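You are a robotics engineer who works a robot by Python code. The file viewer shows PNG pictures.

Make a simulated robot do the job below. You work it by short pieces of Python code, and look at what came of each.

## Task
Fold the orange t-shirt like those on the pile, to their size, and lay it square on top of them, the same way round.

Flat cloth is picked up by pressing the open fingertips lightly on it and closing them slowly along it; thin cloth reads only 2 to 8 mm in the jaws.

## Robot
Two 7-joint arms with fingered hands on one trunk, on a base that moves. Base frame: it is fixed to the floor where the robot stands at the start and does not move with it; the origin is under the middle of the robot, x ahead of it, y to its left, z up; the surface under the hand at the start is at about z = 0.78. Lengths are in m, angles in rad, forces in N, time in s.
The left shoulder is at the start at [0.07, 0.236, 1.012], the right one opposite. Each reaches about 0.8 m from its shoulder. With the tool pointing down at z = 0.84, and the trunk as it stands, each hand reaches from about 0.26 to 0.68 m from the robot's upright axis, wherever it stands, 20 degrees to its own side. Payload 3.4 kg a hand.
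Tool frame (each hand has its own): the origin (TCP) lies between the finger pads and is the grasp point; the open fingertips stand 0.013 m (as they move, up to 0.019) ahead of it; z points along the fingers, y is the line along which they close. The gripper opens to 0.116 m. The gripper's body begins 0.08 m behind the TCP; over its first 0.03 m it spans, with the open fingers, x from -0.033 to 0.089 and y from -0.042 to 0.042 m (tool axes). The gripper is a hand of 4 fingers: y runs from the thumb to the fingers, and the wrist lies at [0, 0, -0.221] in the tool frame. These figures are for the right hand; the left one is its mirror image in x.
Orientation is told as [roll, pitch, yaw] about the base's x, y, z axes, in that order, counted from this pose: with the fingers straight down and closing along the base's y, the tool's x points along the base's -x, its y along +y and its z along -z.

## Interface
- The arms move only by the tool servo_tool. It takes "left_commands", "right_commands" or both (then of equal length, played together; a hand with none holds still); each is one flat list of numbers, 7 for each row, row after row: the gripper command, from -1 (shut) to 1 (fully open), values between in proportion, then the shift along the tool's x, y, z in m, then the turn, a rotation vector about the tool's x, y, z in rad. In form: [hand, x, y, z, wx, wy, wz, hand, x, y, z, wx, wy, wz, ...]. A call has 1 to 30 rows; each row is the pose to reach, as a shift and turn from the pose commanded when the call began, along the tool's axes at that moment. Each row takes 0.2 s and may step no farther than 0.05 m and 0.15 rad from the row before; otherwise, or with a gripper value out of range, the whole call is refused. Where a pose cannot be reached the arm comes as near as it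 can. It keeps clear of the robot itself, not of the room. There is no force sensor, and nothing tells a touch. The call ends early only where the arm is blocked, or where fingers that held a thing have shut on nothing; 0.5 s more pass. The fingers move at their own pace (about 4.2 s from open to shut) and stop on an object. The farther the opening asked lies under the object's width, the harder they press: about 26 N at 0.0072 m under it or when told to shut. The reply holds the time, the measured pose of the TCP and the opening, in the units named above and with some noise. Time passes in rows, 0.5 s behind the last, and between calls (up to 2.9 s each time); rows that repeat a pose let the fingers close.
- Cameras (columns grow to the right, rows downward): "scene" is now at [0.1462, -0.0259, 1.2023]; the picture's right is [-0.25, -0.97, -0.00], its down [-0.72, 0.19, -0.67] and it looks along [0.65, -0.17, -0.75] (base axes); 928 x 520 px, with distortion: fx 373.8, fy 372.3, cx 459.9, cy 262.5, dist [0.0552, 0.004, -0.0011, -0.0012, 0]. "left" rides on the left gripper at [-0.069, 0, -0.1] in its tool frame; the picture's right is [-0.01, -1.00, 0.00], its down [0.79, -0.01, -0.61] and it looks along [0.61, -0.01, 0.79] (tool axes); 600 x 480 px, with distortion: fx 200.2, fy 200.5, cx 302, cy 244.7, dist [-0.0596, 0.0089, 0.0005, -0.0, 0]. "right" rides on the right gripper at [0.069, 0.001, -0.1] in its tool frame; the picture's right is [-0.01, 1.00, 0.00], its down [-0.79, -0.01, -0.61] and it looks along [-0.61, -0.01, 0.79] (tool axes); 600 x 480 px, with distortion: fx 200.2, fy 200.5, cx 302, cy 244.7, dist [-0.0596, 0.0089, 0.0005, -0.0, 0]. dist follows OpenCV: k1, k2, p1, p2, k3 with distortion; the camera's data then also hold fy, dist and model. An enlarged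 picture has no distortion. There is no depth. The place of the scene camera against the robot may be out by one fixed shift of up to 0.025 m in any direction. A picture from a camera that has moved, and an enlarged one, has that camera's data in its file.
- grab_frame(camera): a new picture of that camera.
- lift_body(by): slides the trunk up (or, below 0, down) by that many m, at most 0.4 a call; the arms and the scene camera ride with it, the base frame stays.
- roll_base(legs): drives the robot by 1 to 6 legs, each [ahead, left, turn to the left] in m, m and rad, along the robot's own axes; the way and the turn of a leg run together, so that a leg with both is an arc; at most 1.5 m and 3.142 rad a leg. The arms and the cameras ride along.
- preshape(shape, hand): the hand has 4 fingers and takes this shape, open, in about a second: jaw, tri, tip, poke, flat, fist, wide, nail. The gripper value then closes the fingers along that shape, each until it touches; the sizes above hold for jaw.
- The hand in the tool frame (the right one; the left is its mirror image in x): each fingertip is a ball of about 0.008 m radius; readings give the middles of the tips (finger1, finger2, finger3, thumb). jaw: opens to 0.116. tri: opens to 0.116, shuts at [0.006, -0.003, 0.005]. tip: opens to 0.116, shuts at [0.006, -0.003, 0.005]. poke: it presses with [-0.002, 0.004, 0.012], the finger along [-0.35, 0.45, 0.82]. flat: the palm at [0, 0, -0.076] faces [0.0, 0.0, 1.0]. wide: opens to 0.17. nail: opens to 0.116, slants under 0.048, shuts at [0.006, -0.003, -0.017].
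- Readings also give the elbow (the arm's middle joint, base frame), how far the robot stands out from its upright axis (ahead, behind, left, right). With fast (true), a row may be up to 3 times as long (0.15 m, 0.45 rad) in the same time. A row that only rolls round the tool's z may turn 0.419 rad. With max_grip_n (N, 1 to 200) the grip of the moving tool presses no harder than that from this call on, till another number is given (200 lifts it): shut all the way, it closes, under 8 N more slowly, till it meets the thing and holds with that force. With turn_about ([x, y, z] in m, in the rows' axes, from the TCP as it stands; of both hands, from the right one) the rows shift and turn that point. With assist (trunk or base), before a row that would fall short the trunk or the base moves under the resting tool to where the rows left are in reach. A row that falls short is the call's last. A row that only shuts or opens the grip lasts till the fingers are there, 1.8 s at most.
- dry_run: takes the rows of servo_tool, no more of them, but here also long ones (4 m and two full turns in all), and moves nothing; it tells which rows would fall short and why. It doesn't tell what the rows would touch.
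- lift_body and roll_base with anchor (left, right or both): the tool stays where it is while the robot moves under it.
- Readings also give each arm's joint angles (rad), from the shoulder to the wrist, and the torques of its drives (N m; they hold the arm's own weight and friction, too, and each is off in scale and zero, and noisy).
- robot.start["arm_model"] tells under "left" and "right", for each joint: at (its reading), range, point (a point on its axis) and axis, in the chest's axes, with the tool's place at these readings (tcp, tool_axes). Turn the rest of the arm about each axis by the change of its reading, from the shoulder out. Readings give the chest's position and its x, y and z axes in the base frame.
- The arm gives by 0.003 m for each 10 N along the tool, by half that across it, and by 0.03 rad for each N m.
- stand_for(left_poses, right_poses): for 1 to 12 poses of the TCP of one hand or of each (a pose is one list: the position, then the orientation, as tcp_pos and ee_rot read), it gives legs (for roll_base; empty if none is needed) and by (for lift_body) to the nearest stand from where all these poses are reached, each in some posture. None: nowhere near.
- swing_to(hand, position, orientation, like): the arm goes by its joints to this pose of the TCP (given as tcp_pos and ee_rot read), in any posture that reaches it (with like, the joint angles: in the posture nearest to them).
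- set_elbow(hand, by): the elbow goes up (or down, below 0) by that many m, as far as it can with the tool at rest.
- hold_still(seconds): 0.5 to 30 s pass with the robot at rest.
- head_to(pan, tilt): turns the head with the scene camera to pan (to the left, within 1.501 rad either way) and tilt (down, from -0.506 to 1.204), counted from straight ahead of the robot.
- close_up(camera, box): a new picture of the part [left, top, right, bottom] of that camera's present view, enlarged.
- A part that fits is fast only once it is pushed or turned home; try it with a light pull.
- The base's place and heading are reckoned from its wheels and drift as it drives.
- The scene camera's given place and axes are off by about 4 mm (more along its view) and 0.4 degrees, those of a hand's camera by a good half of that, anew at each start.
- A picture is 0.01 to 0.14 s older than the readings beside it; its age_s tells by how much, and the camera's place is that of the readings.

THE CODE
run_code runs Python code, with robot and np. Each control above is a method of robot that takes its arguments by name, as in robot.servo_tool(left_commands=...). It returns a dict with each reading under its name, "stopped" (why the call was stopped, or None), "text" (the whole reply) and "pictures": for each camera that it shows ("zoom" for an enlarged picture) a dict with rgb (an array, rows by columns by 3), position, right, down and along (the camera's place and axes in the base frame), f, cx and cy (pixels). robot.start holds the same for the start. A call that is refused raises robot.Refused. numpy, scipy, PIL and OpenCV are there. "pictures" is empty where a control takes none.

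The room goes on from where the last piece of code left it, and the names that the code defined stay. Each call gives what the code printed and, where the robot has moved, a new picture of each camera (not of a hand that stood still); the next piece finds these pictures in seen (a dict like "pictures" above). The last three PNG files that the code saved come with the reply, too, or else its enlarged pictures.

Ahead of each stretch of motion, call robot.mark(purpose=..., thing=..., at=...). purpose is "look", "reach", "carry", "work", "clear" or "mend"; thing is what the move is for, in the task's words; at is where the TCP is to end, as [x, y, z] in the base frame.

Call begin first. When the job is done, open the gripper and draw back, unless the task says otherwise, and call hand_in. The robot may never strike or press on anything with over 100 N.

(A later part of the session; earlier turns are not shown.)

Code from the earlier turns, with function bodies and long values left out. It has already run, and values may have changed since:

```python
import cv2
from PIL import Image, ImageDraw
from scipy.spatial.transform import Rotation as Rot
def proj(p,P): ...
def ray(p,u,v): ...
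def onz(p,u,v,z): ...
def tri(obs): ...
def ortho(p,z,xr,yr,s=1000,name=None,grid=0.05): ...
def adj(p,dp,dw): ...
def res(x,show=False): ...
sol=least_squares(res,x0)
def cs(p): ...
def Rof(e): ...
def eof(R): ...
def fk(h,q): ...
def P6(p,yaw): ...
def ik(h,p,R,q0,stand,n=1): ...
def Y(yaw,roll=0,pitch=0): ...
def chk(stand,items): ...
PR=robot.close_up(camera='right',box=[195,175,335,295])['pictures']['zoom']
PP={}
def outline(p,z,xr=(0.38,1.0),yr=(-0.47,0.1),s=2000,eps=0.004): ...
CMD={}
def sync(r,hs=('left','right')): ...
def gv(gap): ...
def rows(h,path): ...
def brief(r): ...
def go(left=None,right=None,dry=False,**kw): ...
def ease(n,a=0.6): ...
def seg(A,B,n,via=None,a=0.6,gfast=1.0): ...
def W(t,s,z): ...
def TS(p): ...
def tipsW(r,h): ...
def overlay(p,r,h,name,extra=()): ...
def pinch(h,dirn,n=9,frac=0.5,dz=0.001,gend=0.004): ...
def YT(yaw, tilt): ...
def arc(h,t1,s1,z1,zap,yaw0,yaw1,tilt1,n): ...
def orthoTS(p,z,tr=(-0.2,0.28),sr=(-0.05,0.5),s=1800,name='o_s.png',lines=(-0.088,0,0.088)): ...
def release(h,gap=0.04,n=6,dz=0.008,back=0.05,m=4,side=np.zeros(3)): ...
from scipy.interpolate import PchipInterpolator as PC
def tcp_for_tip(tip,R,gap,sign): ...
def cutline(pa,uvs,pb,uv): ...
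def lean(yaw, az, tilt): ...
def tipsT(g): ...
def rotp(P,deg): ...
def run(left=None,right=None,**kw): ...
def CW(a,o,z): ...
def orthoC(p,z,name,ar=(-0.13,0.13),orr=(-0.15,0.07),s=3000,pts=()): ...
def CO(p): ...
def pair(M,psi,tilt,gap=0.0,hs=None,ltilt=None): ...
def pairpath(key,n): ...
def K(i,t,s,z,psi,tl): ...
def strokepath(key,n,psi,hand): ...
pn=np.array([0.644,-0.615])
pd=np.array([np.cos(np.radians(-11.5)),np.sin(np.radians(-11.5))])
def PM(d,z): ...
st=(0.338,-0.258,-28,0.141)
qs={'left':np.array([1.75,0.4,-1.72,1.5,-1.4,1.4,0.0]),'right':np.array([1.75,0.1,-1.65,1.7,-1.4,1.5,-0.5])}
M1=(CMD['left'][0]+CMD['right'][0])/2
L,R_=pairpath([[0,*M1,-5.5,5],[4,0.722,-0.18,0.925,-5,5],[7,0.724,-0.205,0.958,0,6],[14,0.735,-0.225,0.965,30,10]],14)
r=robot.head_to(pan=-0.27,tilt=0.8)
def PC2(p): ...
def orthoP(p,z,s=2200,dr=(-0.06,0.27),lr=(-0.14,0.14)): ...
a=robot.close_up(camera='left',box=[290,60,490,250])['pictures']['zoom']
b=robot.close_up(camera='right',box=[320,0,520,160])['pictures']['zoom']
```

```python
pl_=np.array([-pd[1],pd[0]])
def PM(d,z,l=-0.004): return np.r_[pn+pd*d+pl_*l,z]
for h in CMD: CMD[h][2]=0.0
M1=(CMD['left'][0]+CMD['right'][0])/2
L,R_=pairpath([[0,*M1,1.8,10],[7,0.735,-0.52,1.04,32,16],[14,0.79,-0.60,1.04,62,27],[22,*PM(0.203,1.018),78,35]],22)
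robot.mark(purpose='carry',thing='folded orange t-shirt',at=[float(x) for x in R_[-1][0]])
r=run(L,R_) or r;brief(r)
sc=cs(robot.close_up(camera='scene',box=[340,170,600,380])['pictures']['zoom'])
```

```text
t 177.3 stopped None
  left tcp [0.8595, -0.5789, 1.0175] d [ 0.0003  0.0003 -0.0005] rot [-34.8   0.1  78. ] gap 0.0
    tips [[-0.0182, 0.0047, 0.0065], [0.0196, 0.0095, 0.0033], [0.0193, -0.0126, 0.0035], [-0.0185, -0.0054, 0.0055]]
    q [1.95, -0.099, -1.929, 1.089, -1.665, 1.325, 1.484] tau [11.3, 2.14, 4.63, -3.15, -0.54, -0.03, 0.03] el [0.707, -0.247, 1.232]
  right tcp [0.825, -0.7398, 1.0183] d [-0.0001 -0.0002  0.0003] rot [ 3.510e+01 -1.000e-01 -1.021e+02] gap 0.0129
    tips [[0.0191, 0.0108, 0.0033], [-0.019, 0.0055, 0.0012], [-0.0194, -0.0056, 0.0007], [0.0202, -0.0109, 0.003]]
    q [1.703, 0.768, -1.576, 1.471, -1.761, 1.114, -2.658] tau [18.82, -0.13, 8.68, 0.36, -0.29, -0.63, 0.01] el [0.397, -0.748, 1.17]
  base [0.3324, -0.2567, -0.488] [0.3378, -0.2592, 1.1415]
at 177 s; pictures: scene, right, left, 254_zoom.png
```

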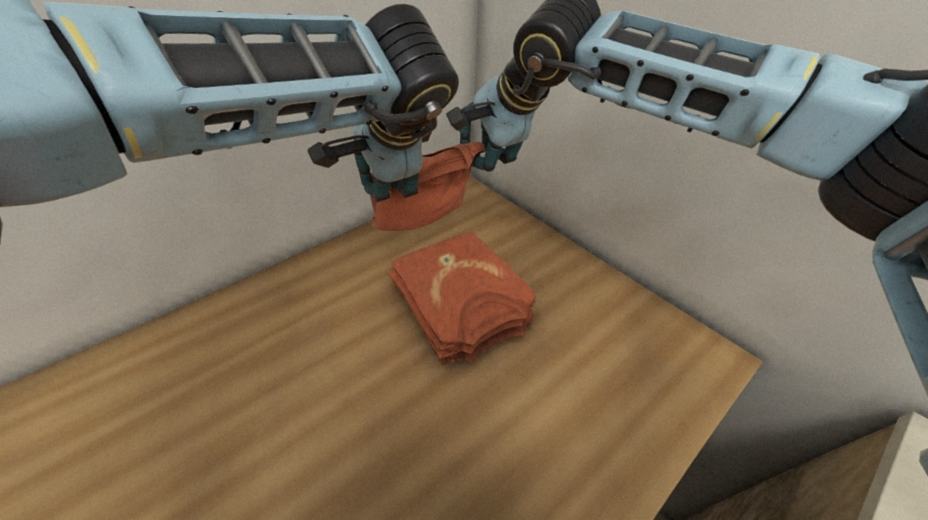

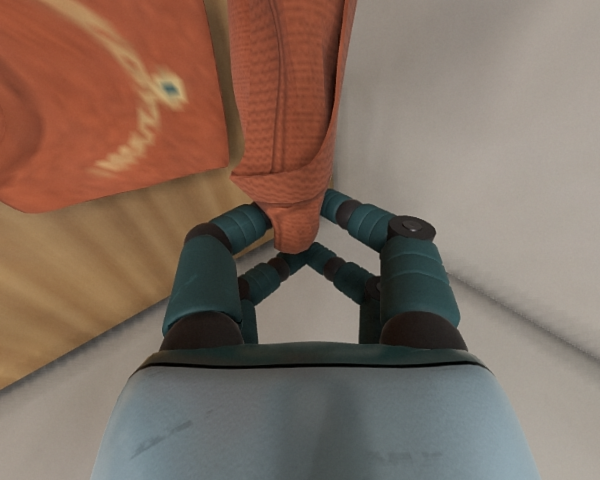

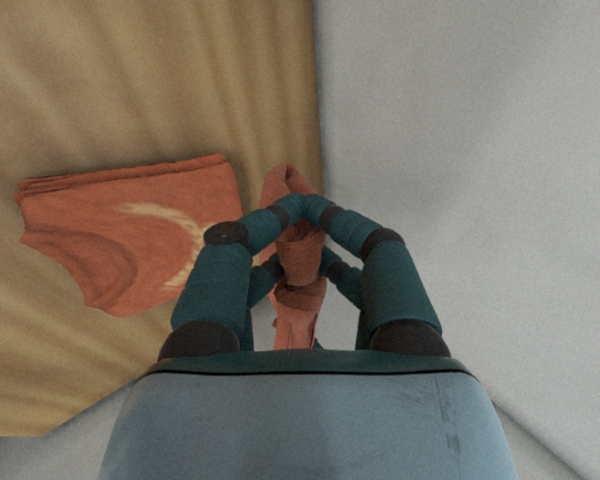

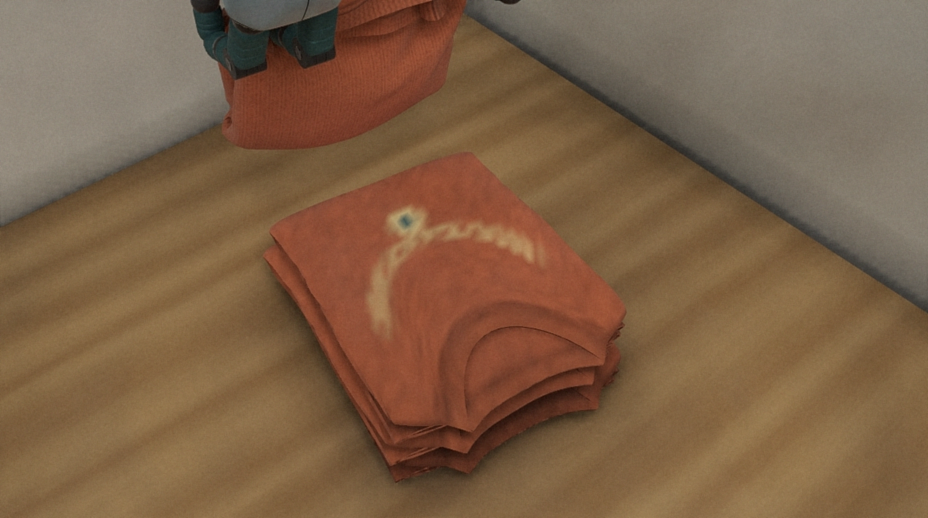

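```python
X,e=tri([(sc,222,130),(seen['left'],289,164)]);print(X.round(4),PC2(X).round(4),e)
for z in(0.87,0.88,0.89):print(z,PC2(onz(sc,445,85,z)).round(3),PC2(onz(sc,350,138,z)).round(3))
Image.fromarray(np.hstack([orthoP(sc,0.838),orthoP(seen['left'],0.838),orthoP(seen['right'],0.838)])).save('a.png')
```

```text
[ 0.9218 -0.5822  0.9019] [0.2657 0.0876] [array([ 4.2, -2.7]), array([-0.6, -3.3])]
0.87 [ 0.263 -0.092] [0.245 0.003]
0.88 [ 0.252 -0.085] [0.234 0.008]
0.89 [ 0.241 -0.078] [0.223 0.013]
at 177 s; pictures: a.png
```

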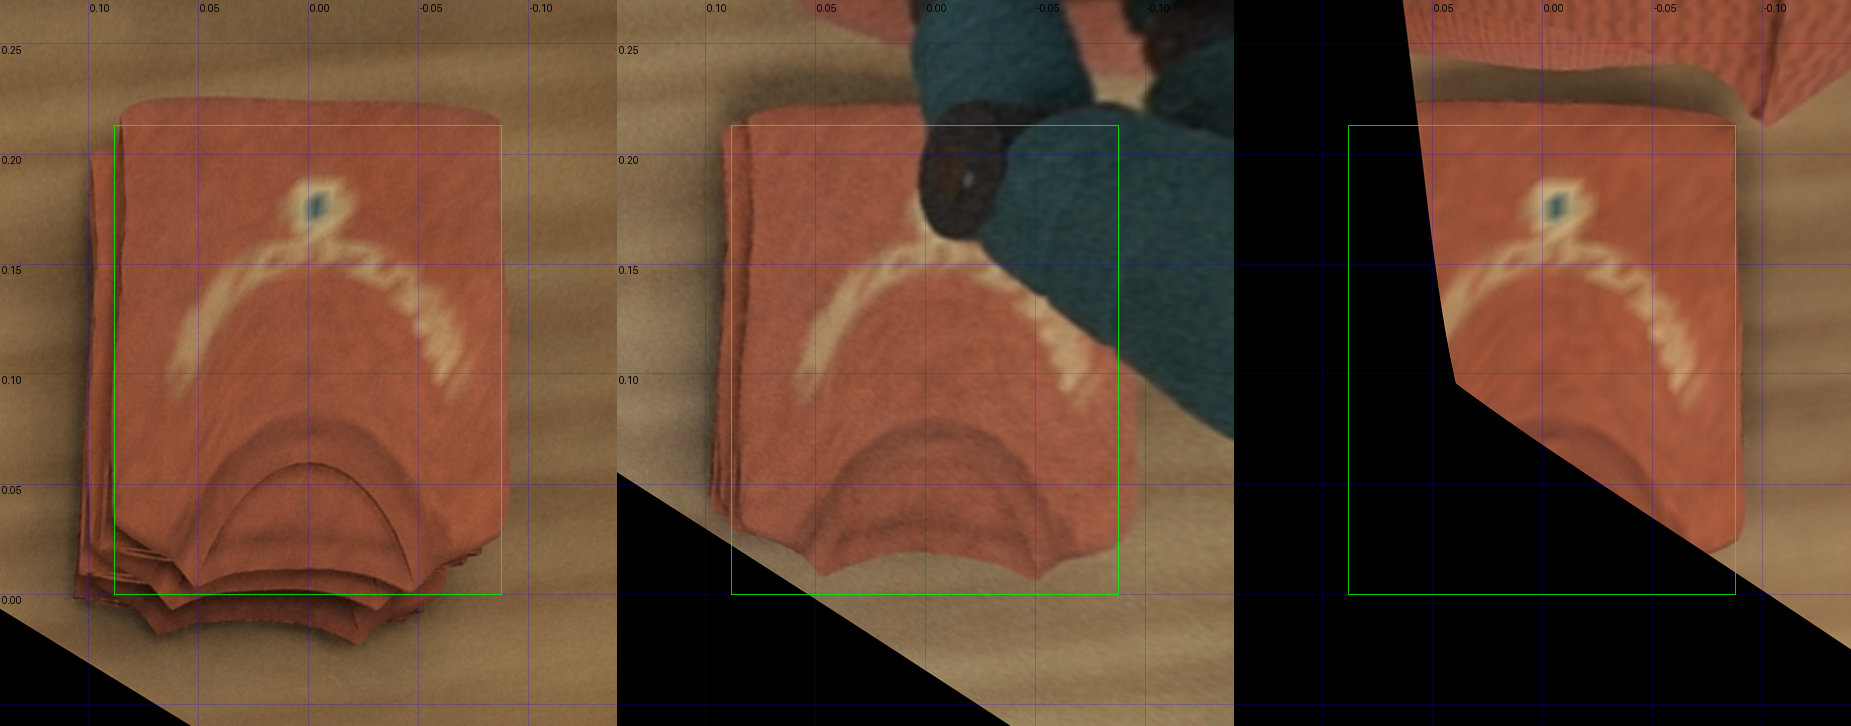

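```python
def KP(i,d,z,tl,l=-0.004): return [i,*PM(d,z,l),78,tl]
L,R_=pairpath([KP(0,0.203,1.018,35),KP(4,0.188,0.982,34),KP(8,0.160,0.958,30),KP(12,0.128,0.928,23),KP(16,0.103,0.893,15),KP(20,0.090,0.868,8)],20)
robot.mark(purpose='carry',thing='folded orange t-shirt (onto the pile)',at=[float(x) for x in R_[-1][0]])
r=run(L,R_) or r;brief(r)
sc=cs(robot.close_up(camera='scene',box=[340,190,600,400])['pictures']['zoom'])
a=robot.close_up(camera='left',box=[200,130,520,380])['pictures']['zoom']
b=robot.close_up(camera='right',box=[200,0,600,300])['pictures']['zoom']
```

```text
t 181.8 stopped None
  left tcp [0.749, -0.5563, 0.8689] d [0.0006 0.0004 0.0009] rot [-8.2  0.1 77.9] gap 0.0
    tips [[-0.0182, 0.0047, 0.0065], [0.0196, 0.0093, 0.0035], [0.0193, -0.0126, 0.0035], [-0.0185, -0.0054, 0.0055]]
    q [1.672, -0.082, -1.888, 1.164, -1.494, 1.3, 1.515] tau [10.44, 0.33, 4.83, -1.45, -0.03, -0.03, -0.01] el [0.723, -0.25, 1.16]
  right tcp [0.7147, -0.7168, 0.869] d [0.0004 0.0003 0.001 ] rot [   8.3    0.  -102.1] gap 0.0128
    tips [[0.019, 0.0095, 0.0027], [-0.019, 0.0055, 0.0012], [-0.0194, -0.0056, 0.0007], [0.0198, -0.0119, 0.0032]]
    q [1.56, 0.824, -1.714, 1.562, -1.646, 1.288, -2.663] tau [14.78, -0.31, 7.09, 0.06, -0.05, 0.08, -0.05] el [0.383, -0.755, 1.136]
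  base [0.3324, -0.2567, -0.488] [0.3372, -0.2587, 1.1419]
at 182 s; pictures: scene, right, left, 258_zoom.png, 259_zoom.png, 260_zoom.png
```

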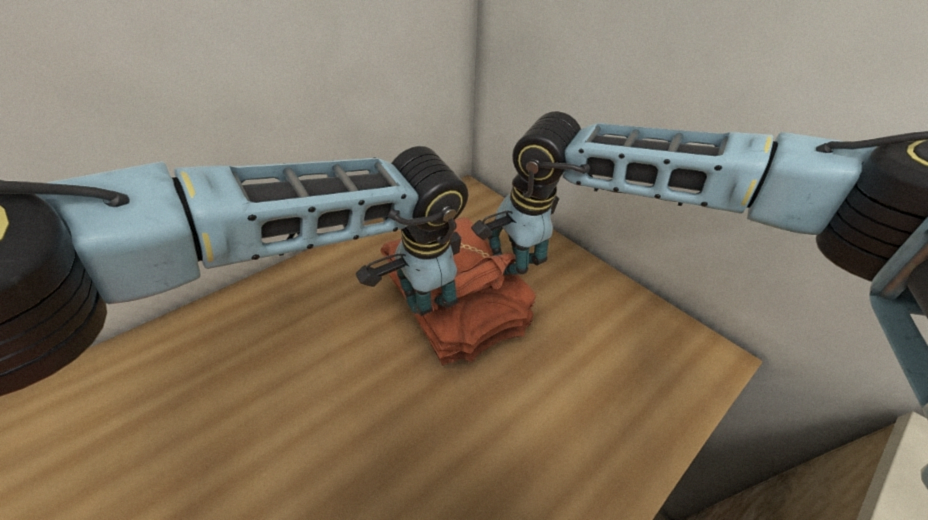

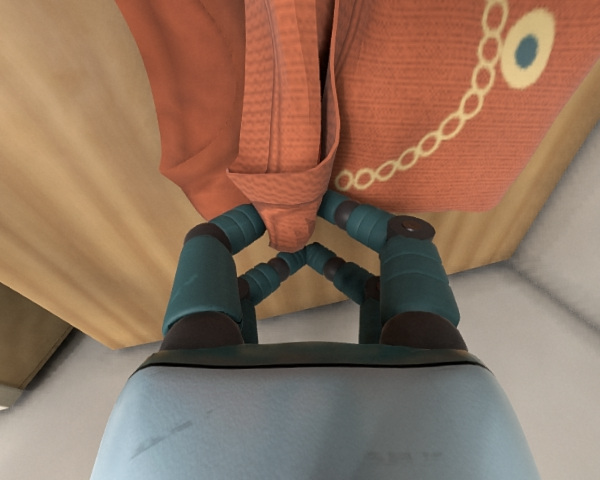

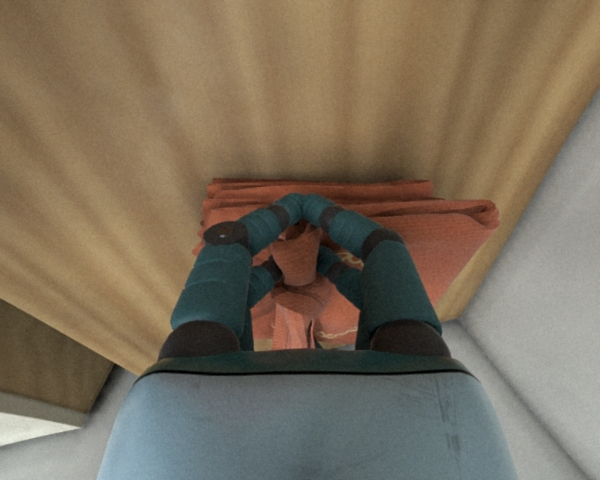

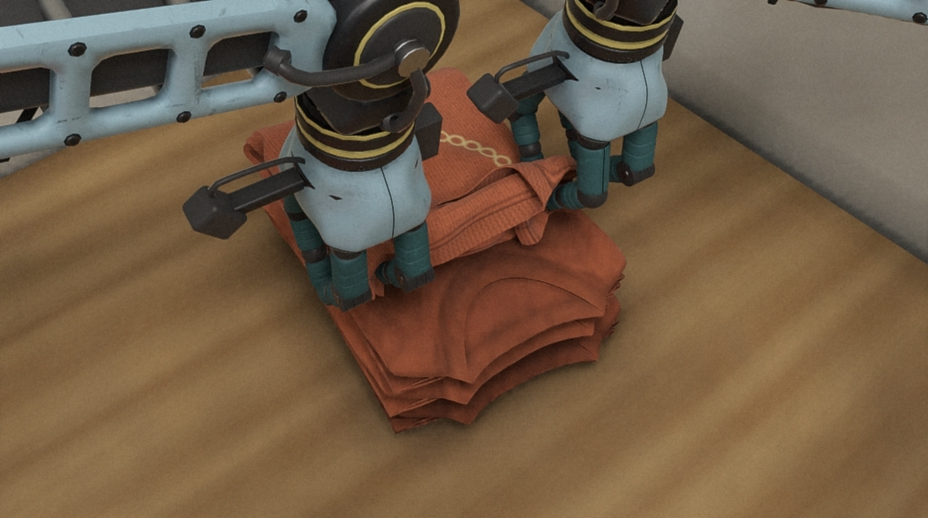

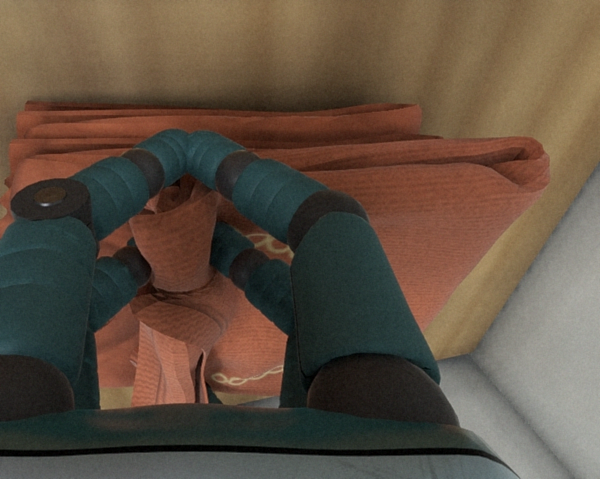

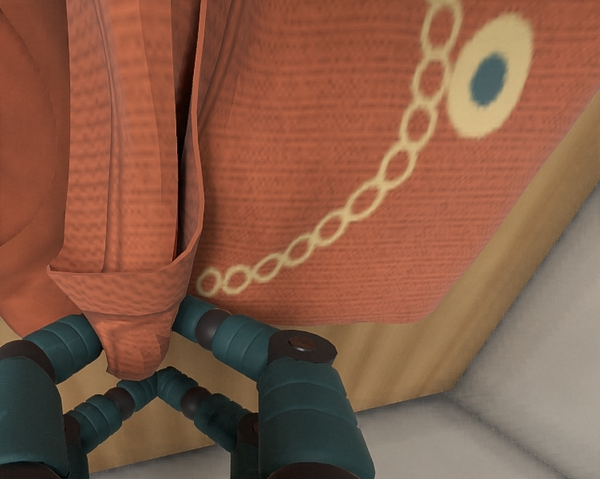

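```python
X,e=tri([(sc,244,148),(a,548,158)]);print('far-left corner',PC2(X).round(4),X[2].round(4),e)
X,e=tri([(sc,462,71),(b,425,320)]);print('far-right corner',PC2(X).round(4),X[2].round(4),e)
X,e=tri([(sc,397,433),(a,25,101)]);print('pile near-left bottom',PC2(X).round(4),X[2].round(4),e, 'was',PC2(PP['botL']).round(4))
for k,uv,z in [('collarL',(472,384),0.8324),('collarR',(603,319),0.8345),('shL',(390,375),0.842)]: print(k,PC2(onz(sc,*uv,z)).round(4),PC2(PP[k]).round(4))
Image.fromarray(np.hstack([orthoP(sc,0.855),orthoP(a,0.85),orthoP(b,0.86)])).save('a.png')
```

```text
far-left corner [0.2083 0.0976] 0.8855 [array([5.4, 1.3]), array([14.8, -7.2])]
far-right corner [ 0.2135 -0.0757] 0.8763 [array([-0.1,  0. ]), array([0. , 0.1])]
pile near-left bottom [0.0231 0.0914] 0.7876 [array([ 2. , -1.7]), array([-1. , -3.5])] was [0.0184 0.093 ]
collarL [0.0053 0.0497] [0.0016 0.0491]
collarR [ 0.0005 -0.0467] [-0.0018 -0.049 ]
shL [0.0311 0.0915] [0.0246 0.0888]
at 182 s; pictures: a.png
```

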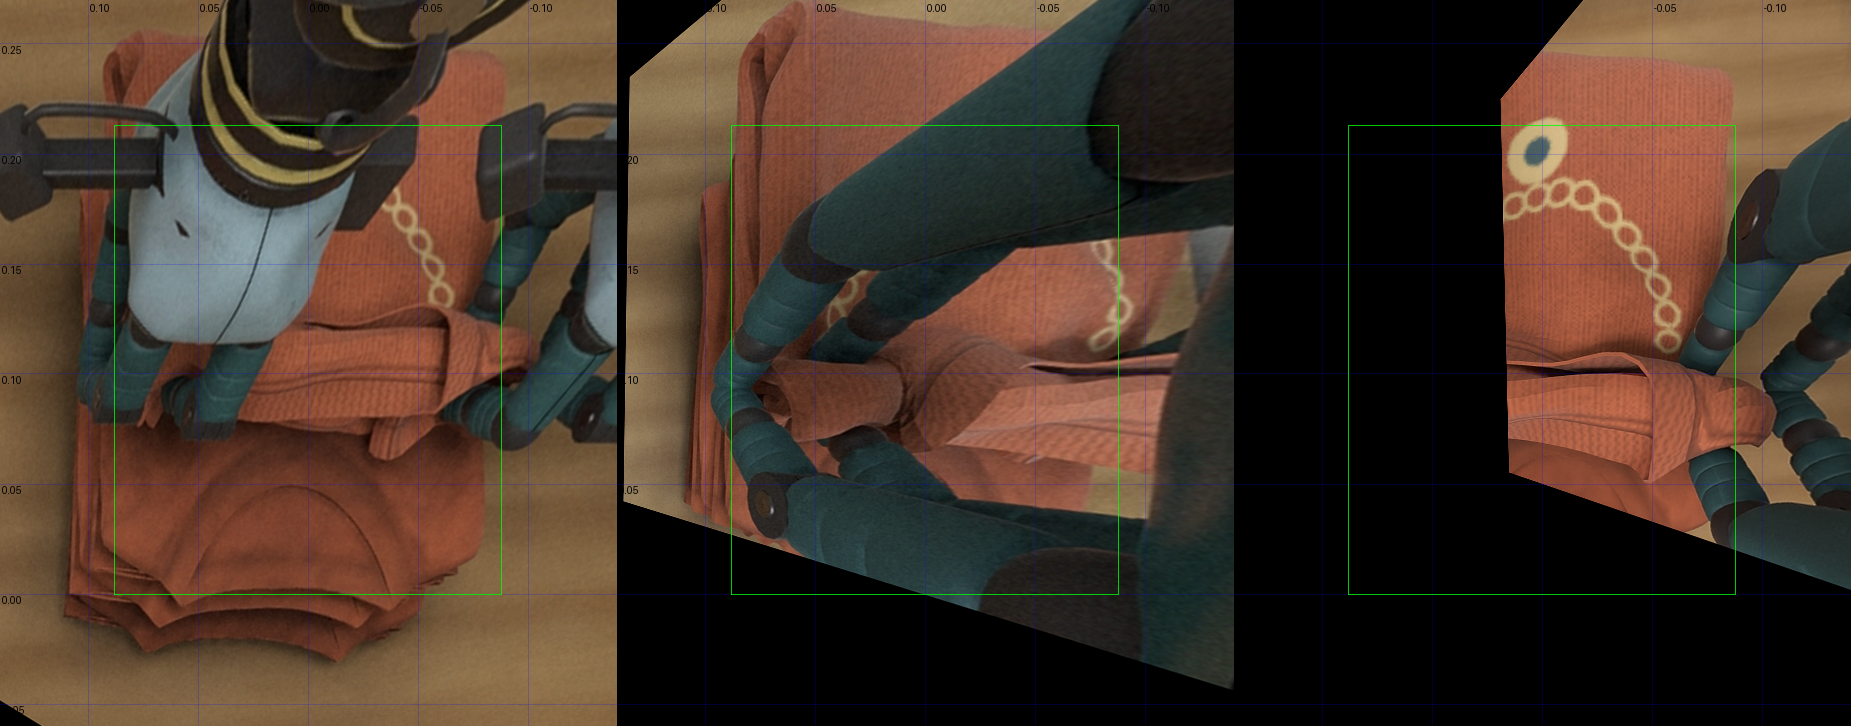

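```python
for s_,r_ in zip([(503,161),(487,153),(471,145),(455,139)],[(208,283),(237,280),(268,268),(299,250)]):
    X,e=tri([(sc,*s_),(b,*r_)]);print(PC2(X).round(4),X[2].round(4),e)
for z in (0.845,0.855,0.865,0.875):
    print(z,'L by left',PC2(onz(a,548,158,z)).round(3),'L by scene',PC2(onz(sc,245,148,z)).round(3),'R by right',PC2(onz(b,425,320,z)).round(3),'R by scene',PC2(onz(sc,462,71,z)).round(3),'gem',PC2(onz(b,488,82,z)).round(3))
a6=robot.close_up(camera='left',box=[390,160,520,250])['pictures']['zoom']
s6=cs(robot.close_up(camera='scene',box=[365,225,455,285])['pictures']['zoom'])
```

```text
[ 0.1058 -0.0427] 0.8898 [array([ 5.7, -0.8]), array([  6.5, -11.9])]
[ 0.1186 -0.0419] 0.8862 [array([9.5, 0. ]), array([ 13.4, -17.8])]
[ 0.1387 -0.0436] 0.8733 [array([10.3,  3.2]), array([ 18.9, -14.4])]
[ 0.1636 -0.0451] 0.8552 [array([7.9, 6.1]), array([18.9, -7.1])]
0.845 L by left [0.267 0.07 ] L by scene [0.253 0.088] R by right [ 0.26  -0.096] R by scene [ 0.246 -0.097] gem [0.219 0.005]
0.855 L by left [0.252 0.076] L by scene [0.243 0.091] R by right [ 0.245 -0.089] R by scene [ 0.235 -0.09 ] gem [0.207 0.003]
0.865 L by left [0.236 0.083] L by scene [0.232 0.094] R by right [ 0.23  -0.083] R by scene [ 0.225 -0.084] gem [0.196 0.001]
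0.875 L by left [0.221 0.089] L by scene [0.222 0.097] R by right [ 0.215 -0.076] R by scene [ 0.215 -0.077] gem [ 0.184 -0.   ]
at 182 s; pictures: 262_zoom.png, 263_zoom.png
```

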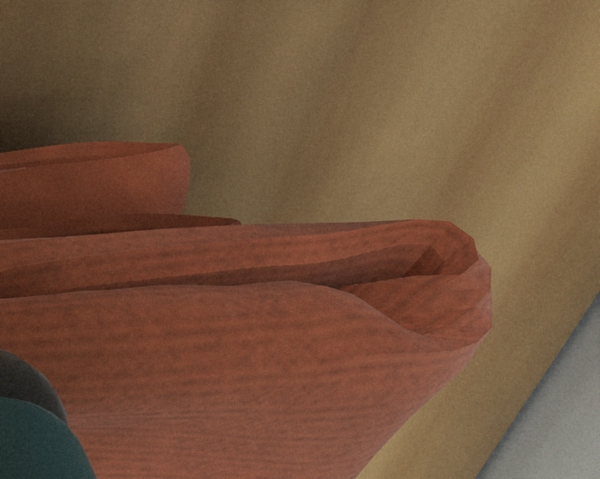

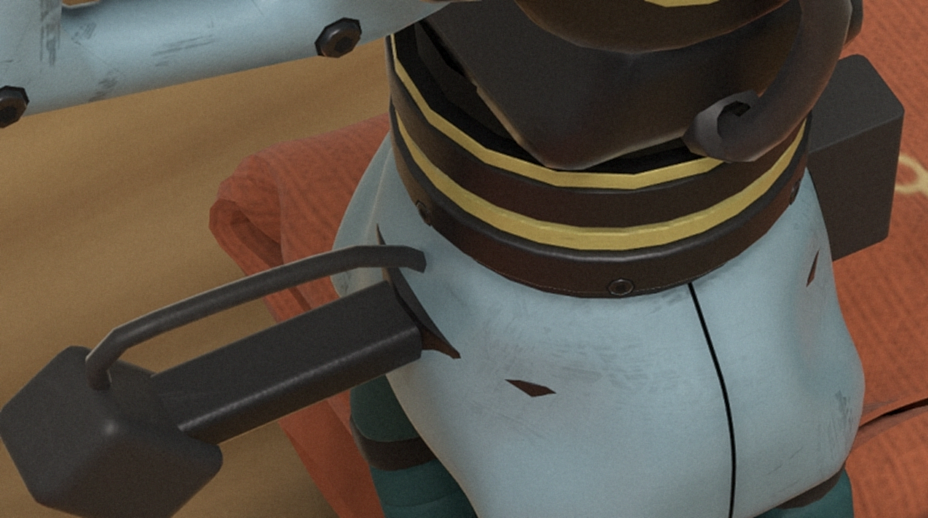

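```python
L,R_=pairpath([KP(0,0.090,0.868,8),KP(3,0.080,0.8665,5),KP(6,0.077,0.8605,3)],6)
robot.mark(purpose='carry',thing='folded orange t-shirt (onto the pile)',at=[float(x) for x in R_[-1][0]])
r=run(L,R_) or r;brief(r)
sc=cs(robot.close_up(camera='scene',box=[340,190,600,400])['pictures']['zoom'])
a=robot.close_up(camera='left',box=[180,130,520,380])['pictures']['zoom']
```

```text
t 183.5 stopped None
  left tcp [0.7371, -0.554, 0.8632] d [0.0014 0.0001 0.0027] rot [-3.5  0.1 78.1] gap 0.0
    tips [[-0.0182, 0.0047, 0.0065], [0.0196, 0.0093, 0.0035], [0.0193, -0.0126, 0.0035], [-0.0185, -0.0054, 0.0055]]
    q [1.639, -0.082, -1.864, 1.131, -1.443, 1.321, 1.477] tau [7.86, -0.85, 3.88, -0.27, 0.82, 0.26, -0.1] el [0.723, -0.251, 1.152]
  right tcp [0.7029, -0.714, 0.8637] d [0.0013 0.0005 0.0032] rot [   3.6    0.2 -102.2] gap 0.0122
    tips [[0.0187, 0.0101, 0.0015], [-0.019, 0.0055, 0.0012], [-0.0194, -0.0056, 0.0007], [0.0198, -0.0119, 0.0032]]
    q [1.555, 0.803, -1.717, 1.527, -1.6, 1.353, -2.686] tau [12.65, -0.13, 5.35, 0.31, 0.18, 0.71, -0.07] el [0.389, -0.752, 1.134]
  base [0.3324, -0.2567, -0.488] [0.3373, -0.2583, 1.142]
at 184 s; pictures: scene, right, left, 266_zoom.png, 267_zoom.png
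```

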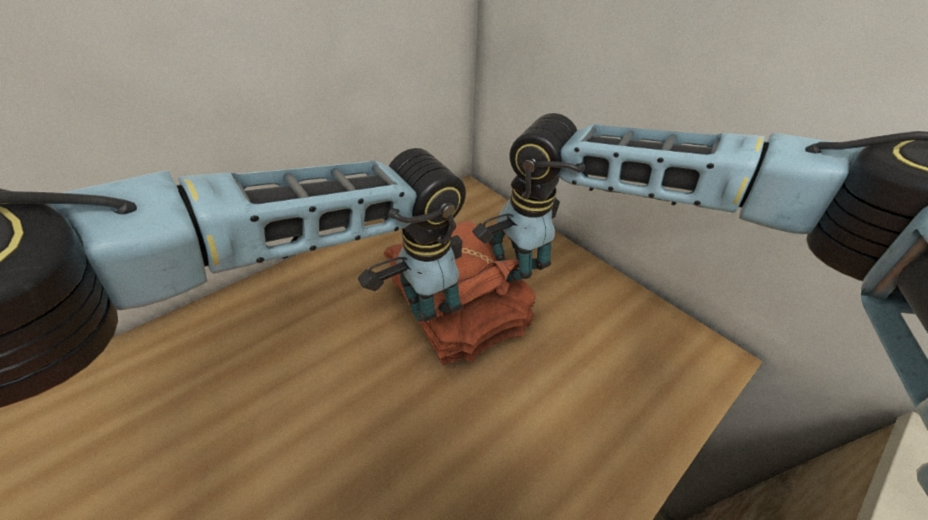

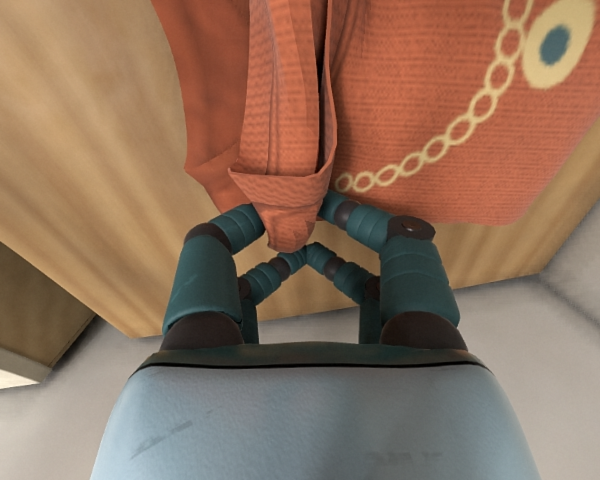

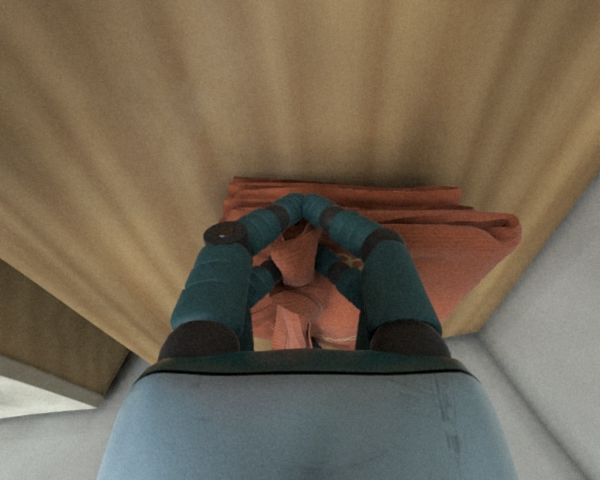

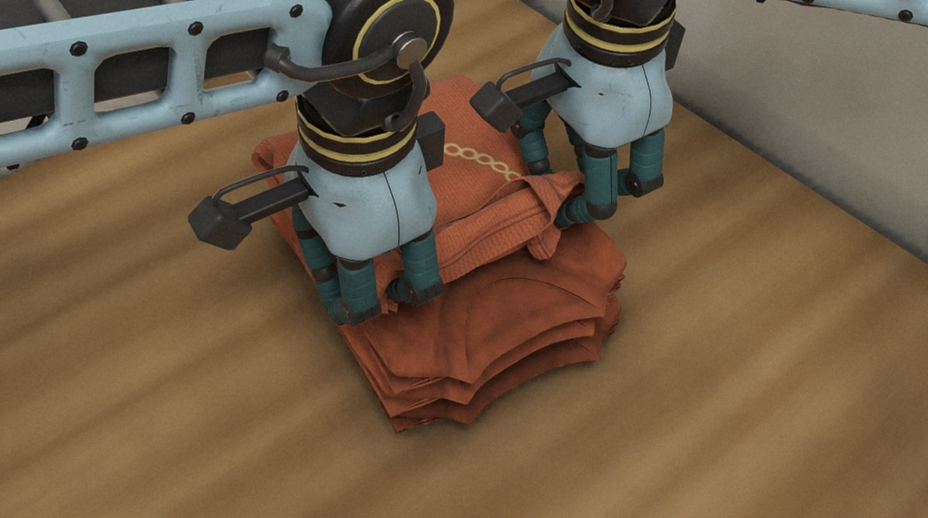

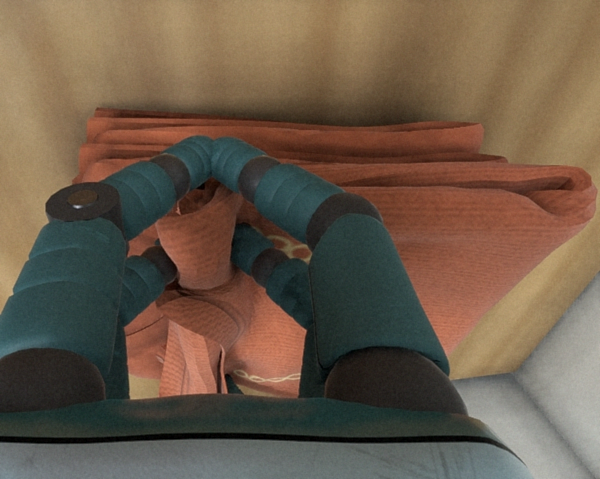

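```python
L=[];R_=[]
gs=np.r_[0.008,0.012,np.linspace(0.016,0.060,12),0.060]
for i,g in enumerate(gs):
    gn=gs[min(i+1,len(gs)-1)]
    l,rr=pair(PM(0.077-(max(gn,0.008)-0.008)/2,0.8632 if i==0 else 0.864),78,3,gap=g);L.append(l);R_.append(rr)
robot.mark(purpose='work',thing='folded orange t-shirt (spread the collar end on the pile)',at=[float(x) for x in R_[-1][0]])
r=run(L,R_) or r;brief(r)
sc=cs(robot.close_up(camera='scene',box=[360,210,580,390])['pictures']['zoom'])
a=robot.close_up(camera='left',box=[180,130,520,380])['pictures']['zoom']
b=robot.close_up(camera='right',box=[150,0,500,280])['pictures']['zoom']
```

```text
t 187.3 stopped None
  left tcp [0.7106, -0.5488, 0.864] d [0.0004 0.0001 0.    ] rot [-3.2 -0.1 78.1] gap 0.0598
    tips [[-0.0183, 0.0375, 0.0054], [0.0188, 0.0381, 0.0048], [0.0188, -0.0394, 0.0047], [-0.0185, -0.0377, 0.0061]]
    q [1.656, -0.072, -1.862, 1.237, -1.449, 1.319, 1.567] tau [10.09, 0.21, 5.42, -0.38, 0.11, 0.04, 0.06] el [0.724, -0.249, 1.157]
  right tcp [0.6767, -0.7091, 0.8645] d [0.0006 0.0002 0.0005] rot [   3.3    0.2 -102.1] gap 0.06
    tips [[0.0195, 0.0388, 0.0051], [-0.0189, 0.0383, 0.0057], [-0.0183, -0.0383, 0.005], [0.0179, -0.0386, 0.0048]]
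    q [1.56, 0.892, -1.721, 1.662, -1.62, 1.36, -2.641] tau [15.51, 0.13, 7.91, 0.65, -0.02, 0.04, 0.03] el [0.366, -0.761, 1.136]
  base [0.3324, -0.2567, -0.488] [0.3373, -0.259, 1.1418]
at 187 s; pictures: scene, right, left, 271_zoom.png, 272_zoom.png, 273_zoom.png
```

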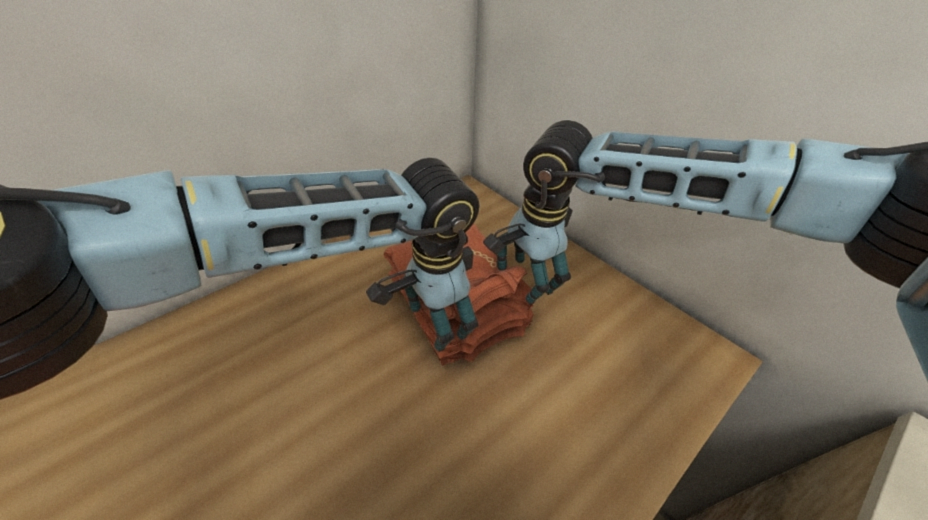

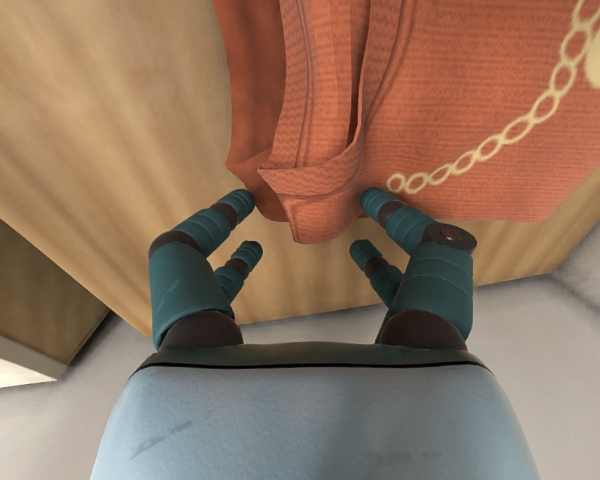

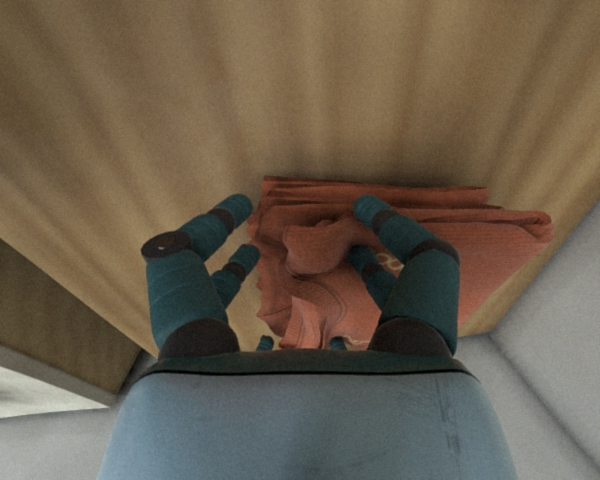

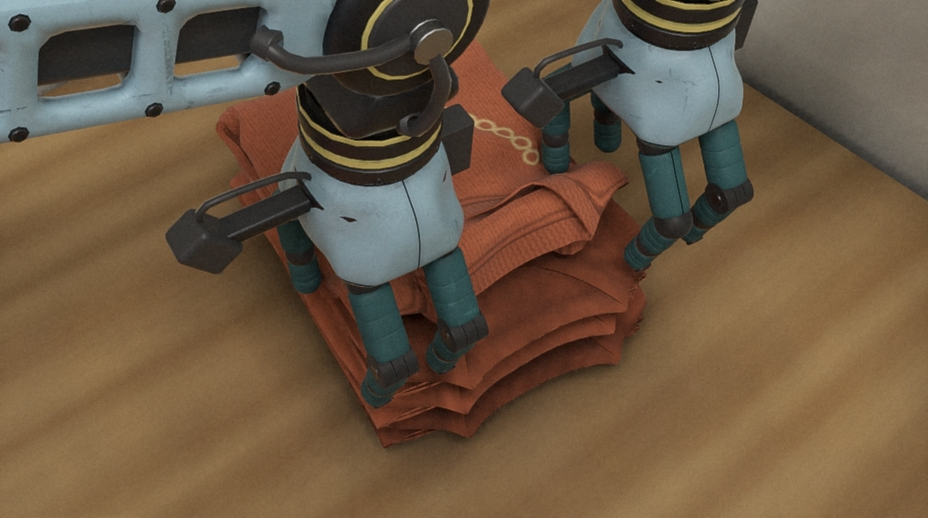

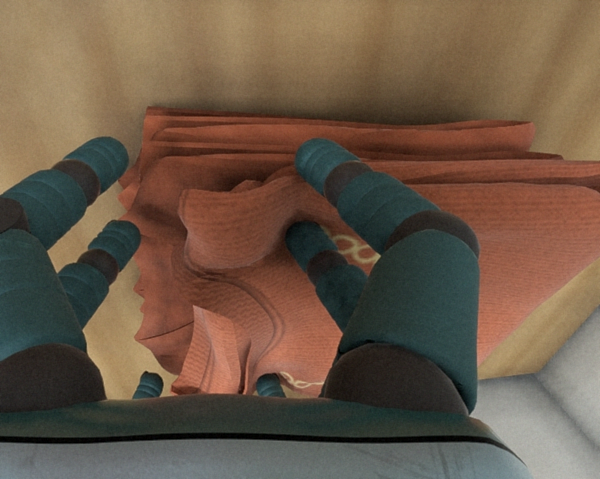

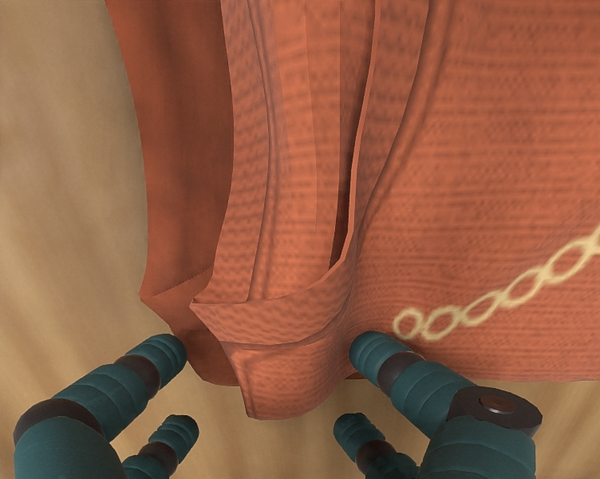

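```python
a=robot.close_up(camera='left',box=[255,195,375,315])['pictures']['zoom']
s7=cs(robot.close_up(camera='scene',box=[420,255,550,345])['pictures']['zoom'])
b=robot.close_up(camera='right',box=[235,130,385,260])['pictures']['zoom']
```

```text
at 187 s; pictures: 275_zoom.png, 276_zoom.png, 277_zoom.png
```

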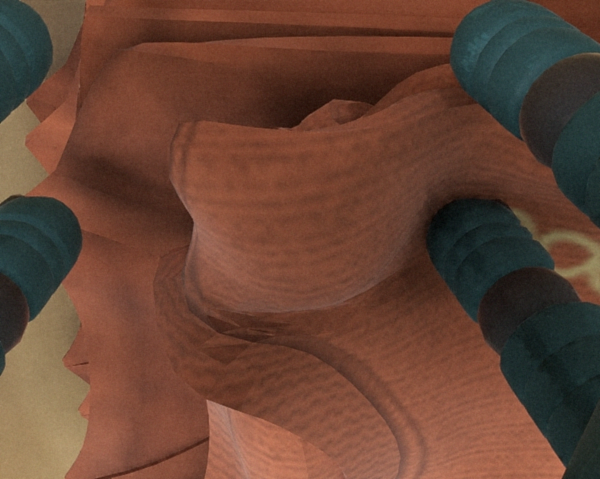

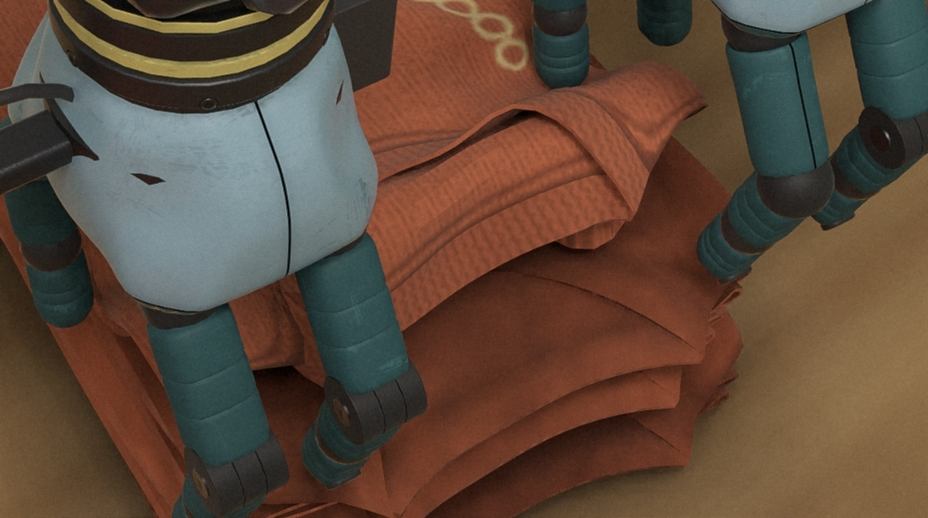

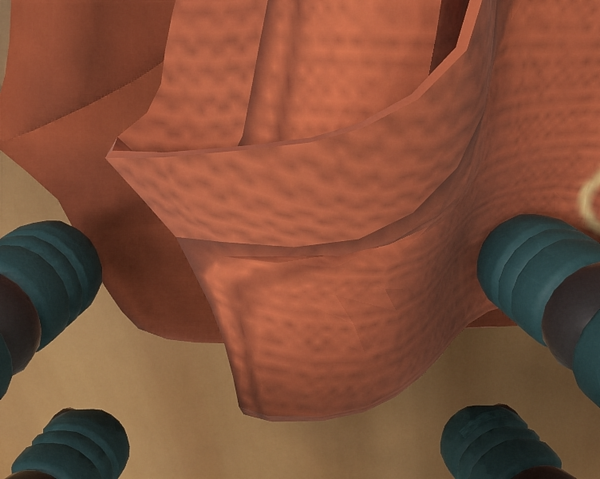

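```python
for z in (0.846,0.852): print(z,'foot R',PC2(onz(s7,598,248,z)).round(3),PC2(onz(s7,560,243,z)).round(3),'foot L',PC2(onz(a,335,101,z)).round(3),PC2(onz(a,298,125,z)).round(3),'scene L',PC2(onz(s7,300,365,z)).round(3),PC2(onz(s7,120,335,z)).round(3))
for k,o in {'tipR':[(s7,630,221),(b,106,157)],'shR':[(s7,707,105),(b,243,415)],'shL':[(s7,255,372),(a,177,124)],'link8':[(s7,511,54),(seen['right'],397,183)]}.items():
    X,e=tri(o);print(k,PC2(X).round(4),X[2].round(4),e)
for h in('left','right'): print(h,[np.r_[PC2(x),x[2]].round(4).tolist() for x in tipsW(r,h)])
```

```text
0.846 foot R [ 0.042 -0.041] [ 0.049 -0.033] foot L [0.068 0.077] [0.062 0.072] scene L [0.051 0.051] [0.085 0.087]
0.852 foot R [ 0.038 -0.038] [ 0.045 -0.03 ] foot L [0.067 0.081] [0.061 0.076] scene L [0.048 0.053] [0.081 0.089]
tipR [ 0.0302 -0.0426] 0.8704 [array([ 7.3, -2.7]), array([  4.1, -16.5])]
shR [ 0.0452 -0.077 ] 0.8828 [array([ 1.4, -1.7]), array([-0.4, -4. ])]
shL [0.0431 0.0737] 0.8592 [array([-14.5,  23.6]), array([15.7, 41.1])]
link8 [ 0.1051 -0.0562] 0.86 [array([3.1, 1.1]), array([ 1.7, -1. ])]
left [[0.0151, 0.0967, 0.8565], [0.0142, 0.0596, 0.857], [0.0915, 0.0591, 0.8615], [0.0902, 0.0964, 0.8601]]
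right [[0.09, -0.0666, 0.8617], [0.0892, -0.105, 0.861], [0.0127, -0.1036, 0.8572], [0.0127, -0.0674, 0.8575]]
at 187 s; pictures: none, as the robot has not moved
```

```python
def tipPose(hand,d,l,z,tl_,g,inner=True,psi=78):
    if hand=='left': R=lean(psi,psi+90,tl_);loc=np.array([0.019,(-1 if inner else 1)*(g/2+0.008),0.005])
    else: R=lean(psi+180,psi+90,tl_);loc=np.array([0.019,(1 if inner else -1)*(g/2+0.008),0.005])
    return [PM(d,z,l)-R@loc,R,g]
def tippath(hand,key,n,inner=True):
    key=np.array(key,float);f=PC(key[:,0],key[:,1:]);return [tipPose(hand,*f(i),inner=inner) for i in range(1,n+1)]
L=tippath('left',[[0,0.090,0.059,0.861,3,0.06],[2,0.090,0.059,0.8578,0,0.06],[13,0.134,0.059,0.8578,-3,0.104]],13)
R_=tippath('right',[[0,0.090,-0.067,0.861,3,0.06],[2,0.090,-0.067,0.8578,0,0.06],[13,0.131,-0.067,0.8578,-3,0.102]],13)
print((L[0][0]-CMD['left'][0]).round(4),(R_[0][0]-CMD['right'][0]).round(4))
robot.mark(purpose='mend',thing='folded orange t-shirt (let the arch at the collar end sink flat)',at=[float(x) for x in R_[-1][0]])
r=run(L,R_) or r;brief(r)
sc=cs(robot.close_up(camera='scene',box=[360,210,580,390])['pictures']['zoom'])
a=robot.close_up(camera='left',box=[200,160,420,340])['pictures']['zoom']
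b=robot.close_up(camera='right',box=[150,0,500,280])['pictures']['zoom']
```

```text
[ 0.0004  0.0003 -0.0009] [ 0.0015  0.     -0.0009]
t 190.6 stopped None
  left tcp [0.7325, -0.5522, 0.866] d [-0.0002  0.0007  0.0001] rot [ 2.9 -0.2 77.9] gap 0.1061
    tips [[-0.0193, 0.0604, 0.0053], [0.0191, 0.0599, 0.0043], [0.0185, -0.0661, 0.0048], [-0.0191, -0.0599, 0.0053]]
    q [1.606, -0.093, -1.819, 1.038, -1.365, 1.384, 1.377] tau [11.18, 0.49, 4.49, -0.75, -0.1, 0.04, 0.03] el [0.721, -0.254, 1.144]
  right tcp [0.6976, -0.7126, 0.867] d [-0.0001  0.0006  0.0011] rot [  -2.9    0.  -102.1] gap 0.1039
    tips [[0.0193, 0.0639, 0.0038], [-0.0191, 0.0585, 0.005], [-0.0194, -0.0591, 0.0048], [0.0182, -0.0583, 0.0055]]
    q [1.557, 0.733, -1.712, 1.422, -1.541, 1.466, -2.73] tau [17.51, 0.09, 7.51, 0.59, 0.0, -0.08, 0.0] el [0.407, -0.745, 1.135]
  base [0.3324, -0.2567, -0.488] [0.3371, -0.2589, 1.1418]
at 191 s; pictures: scene, right, left, 280_zoom.png, 281_zoom.png, 282_zoom.png
```

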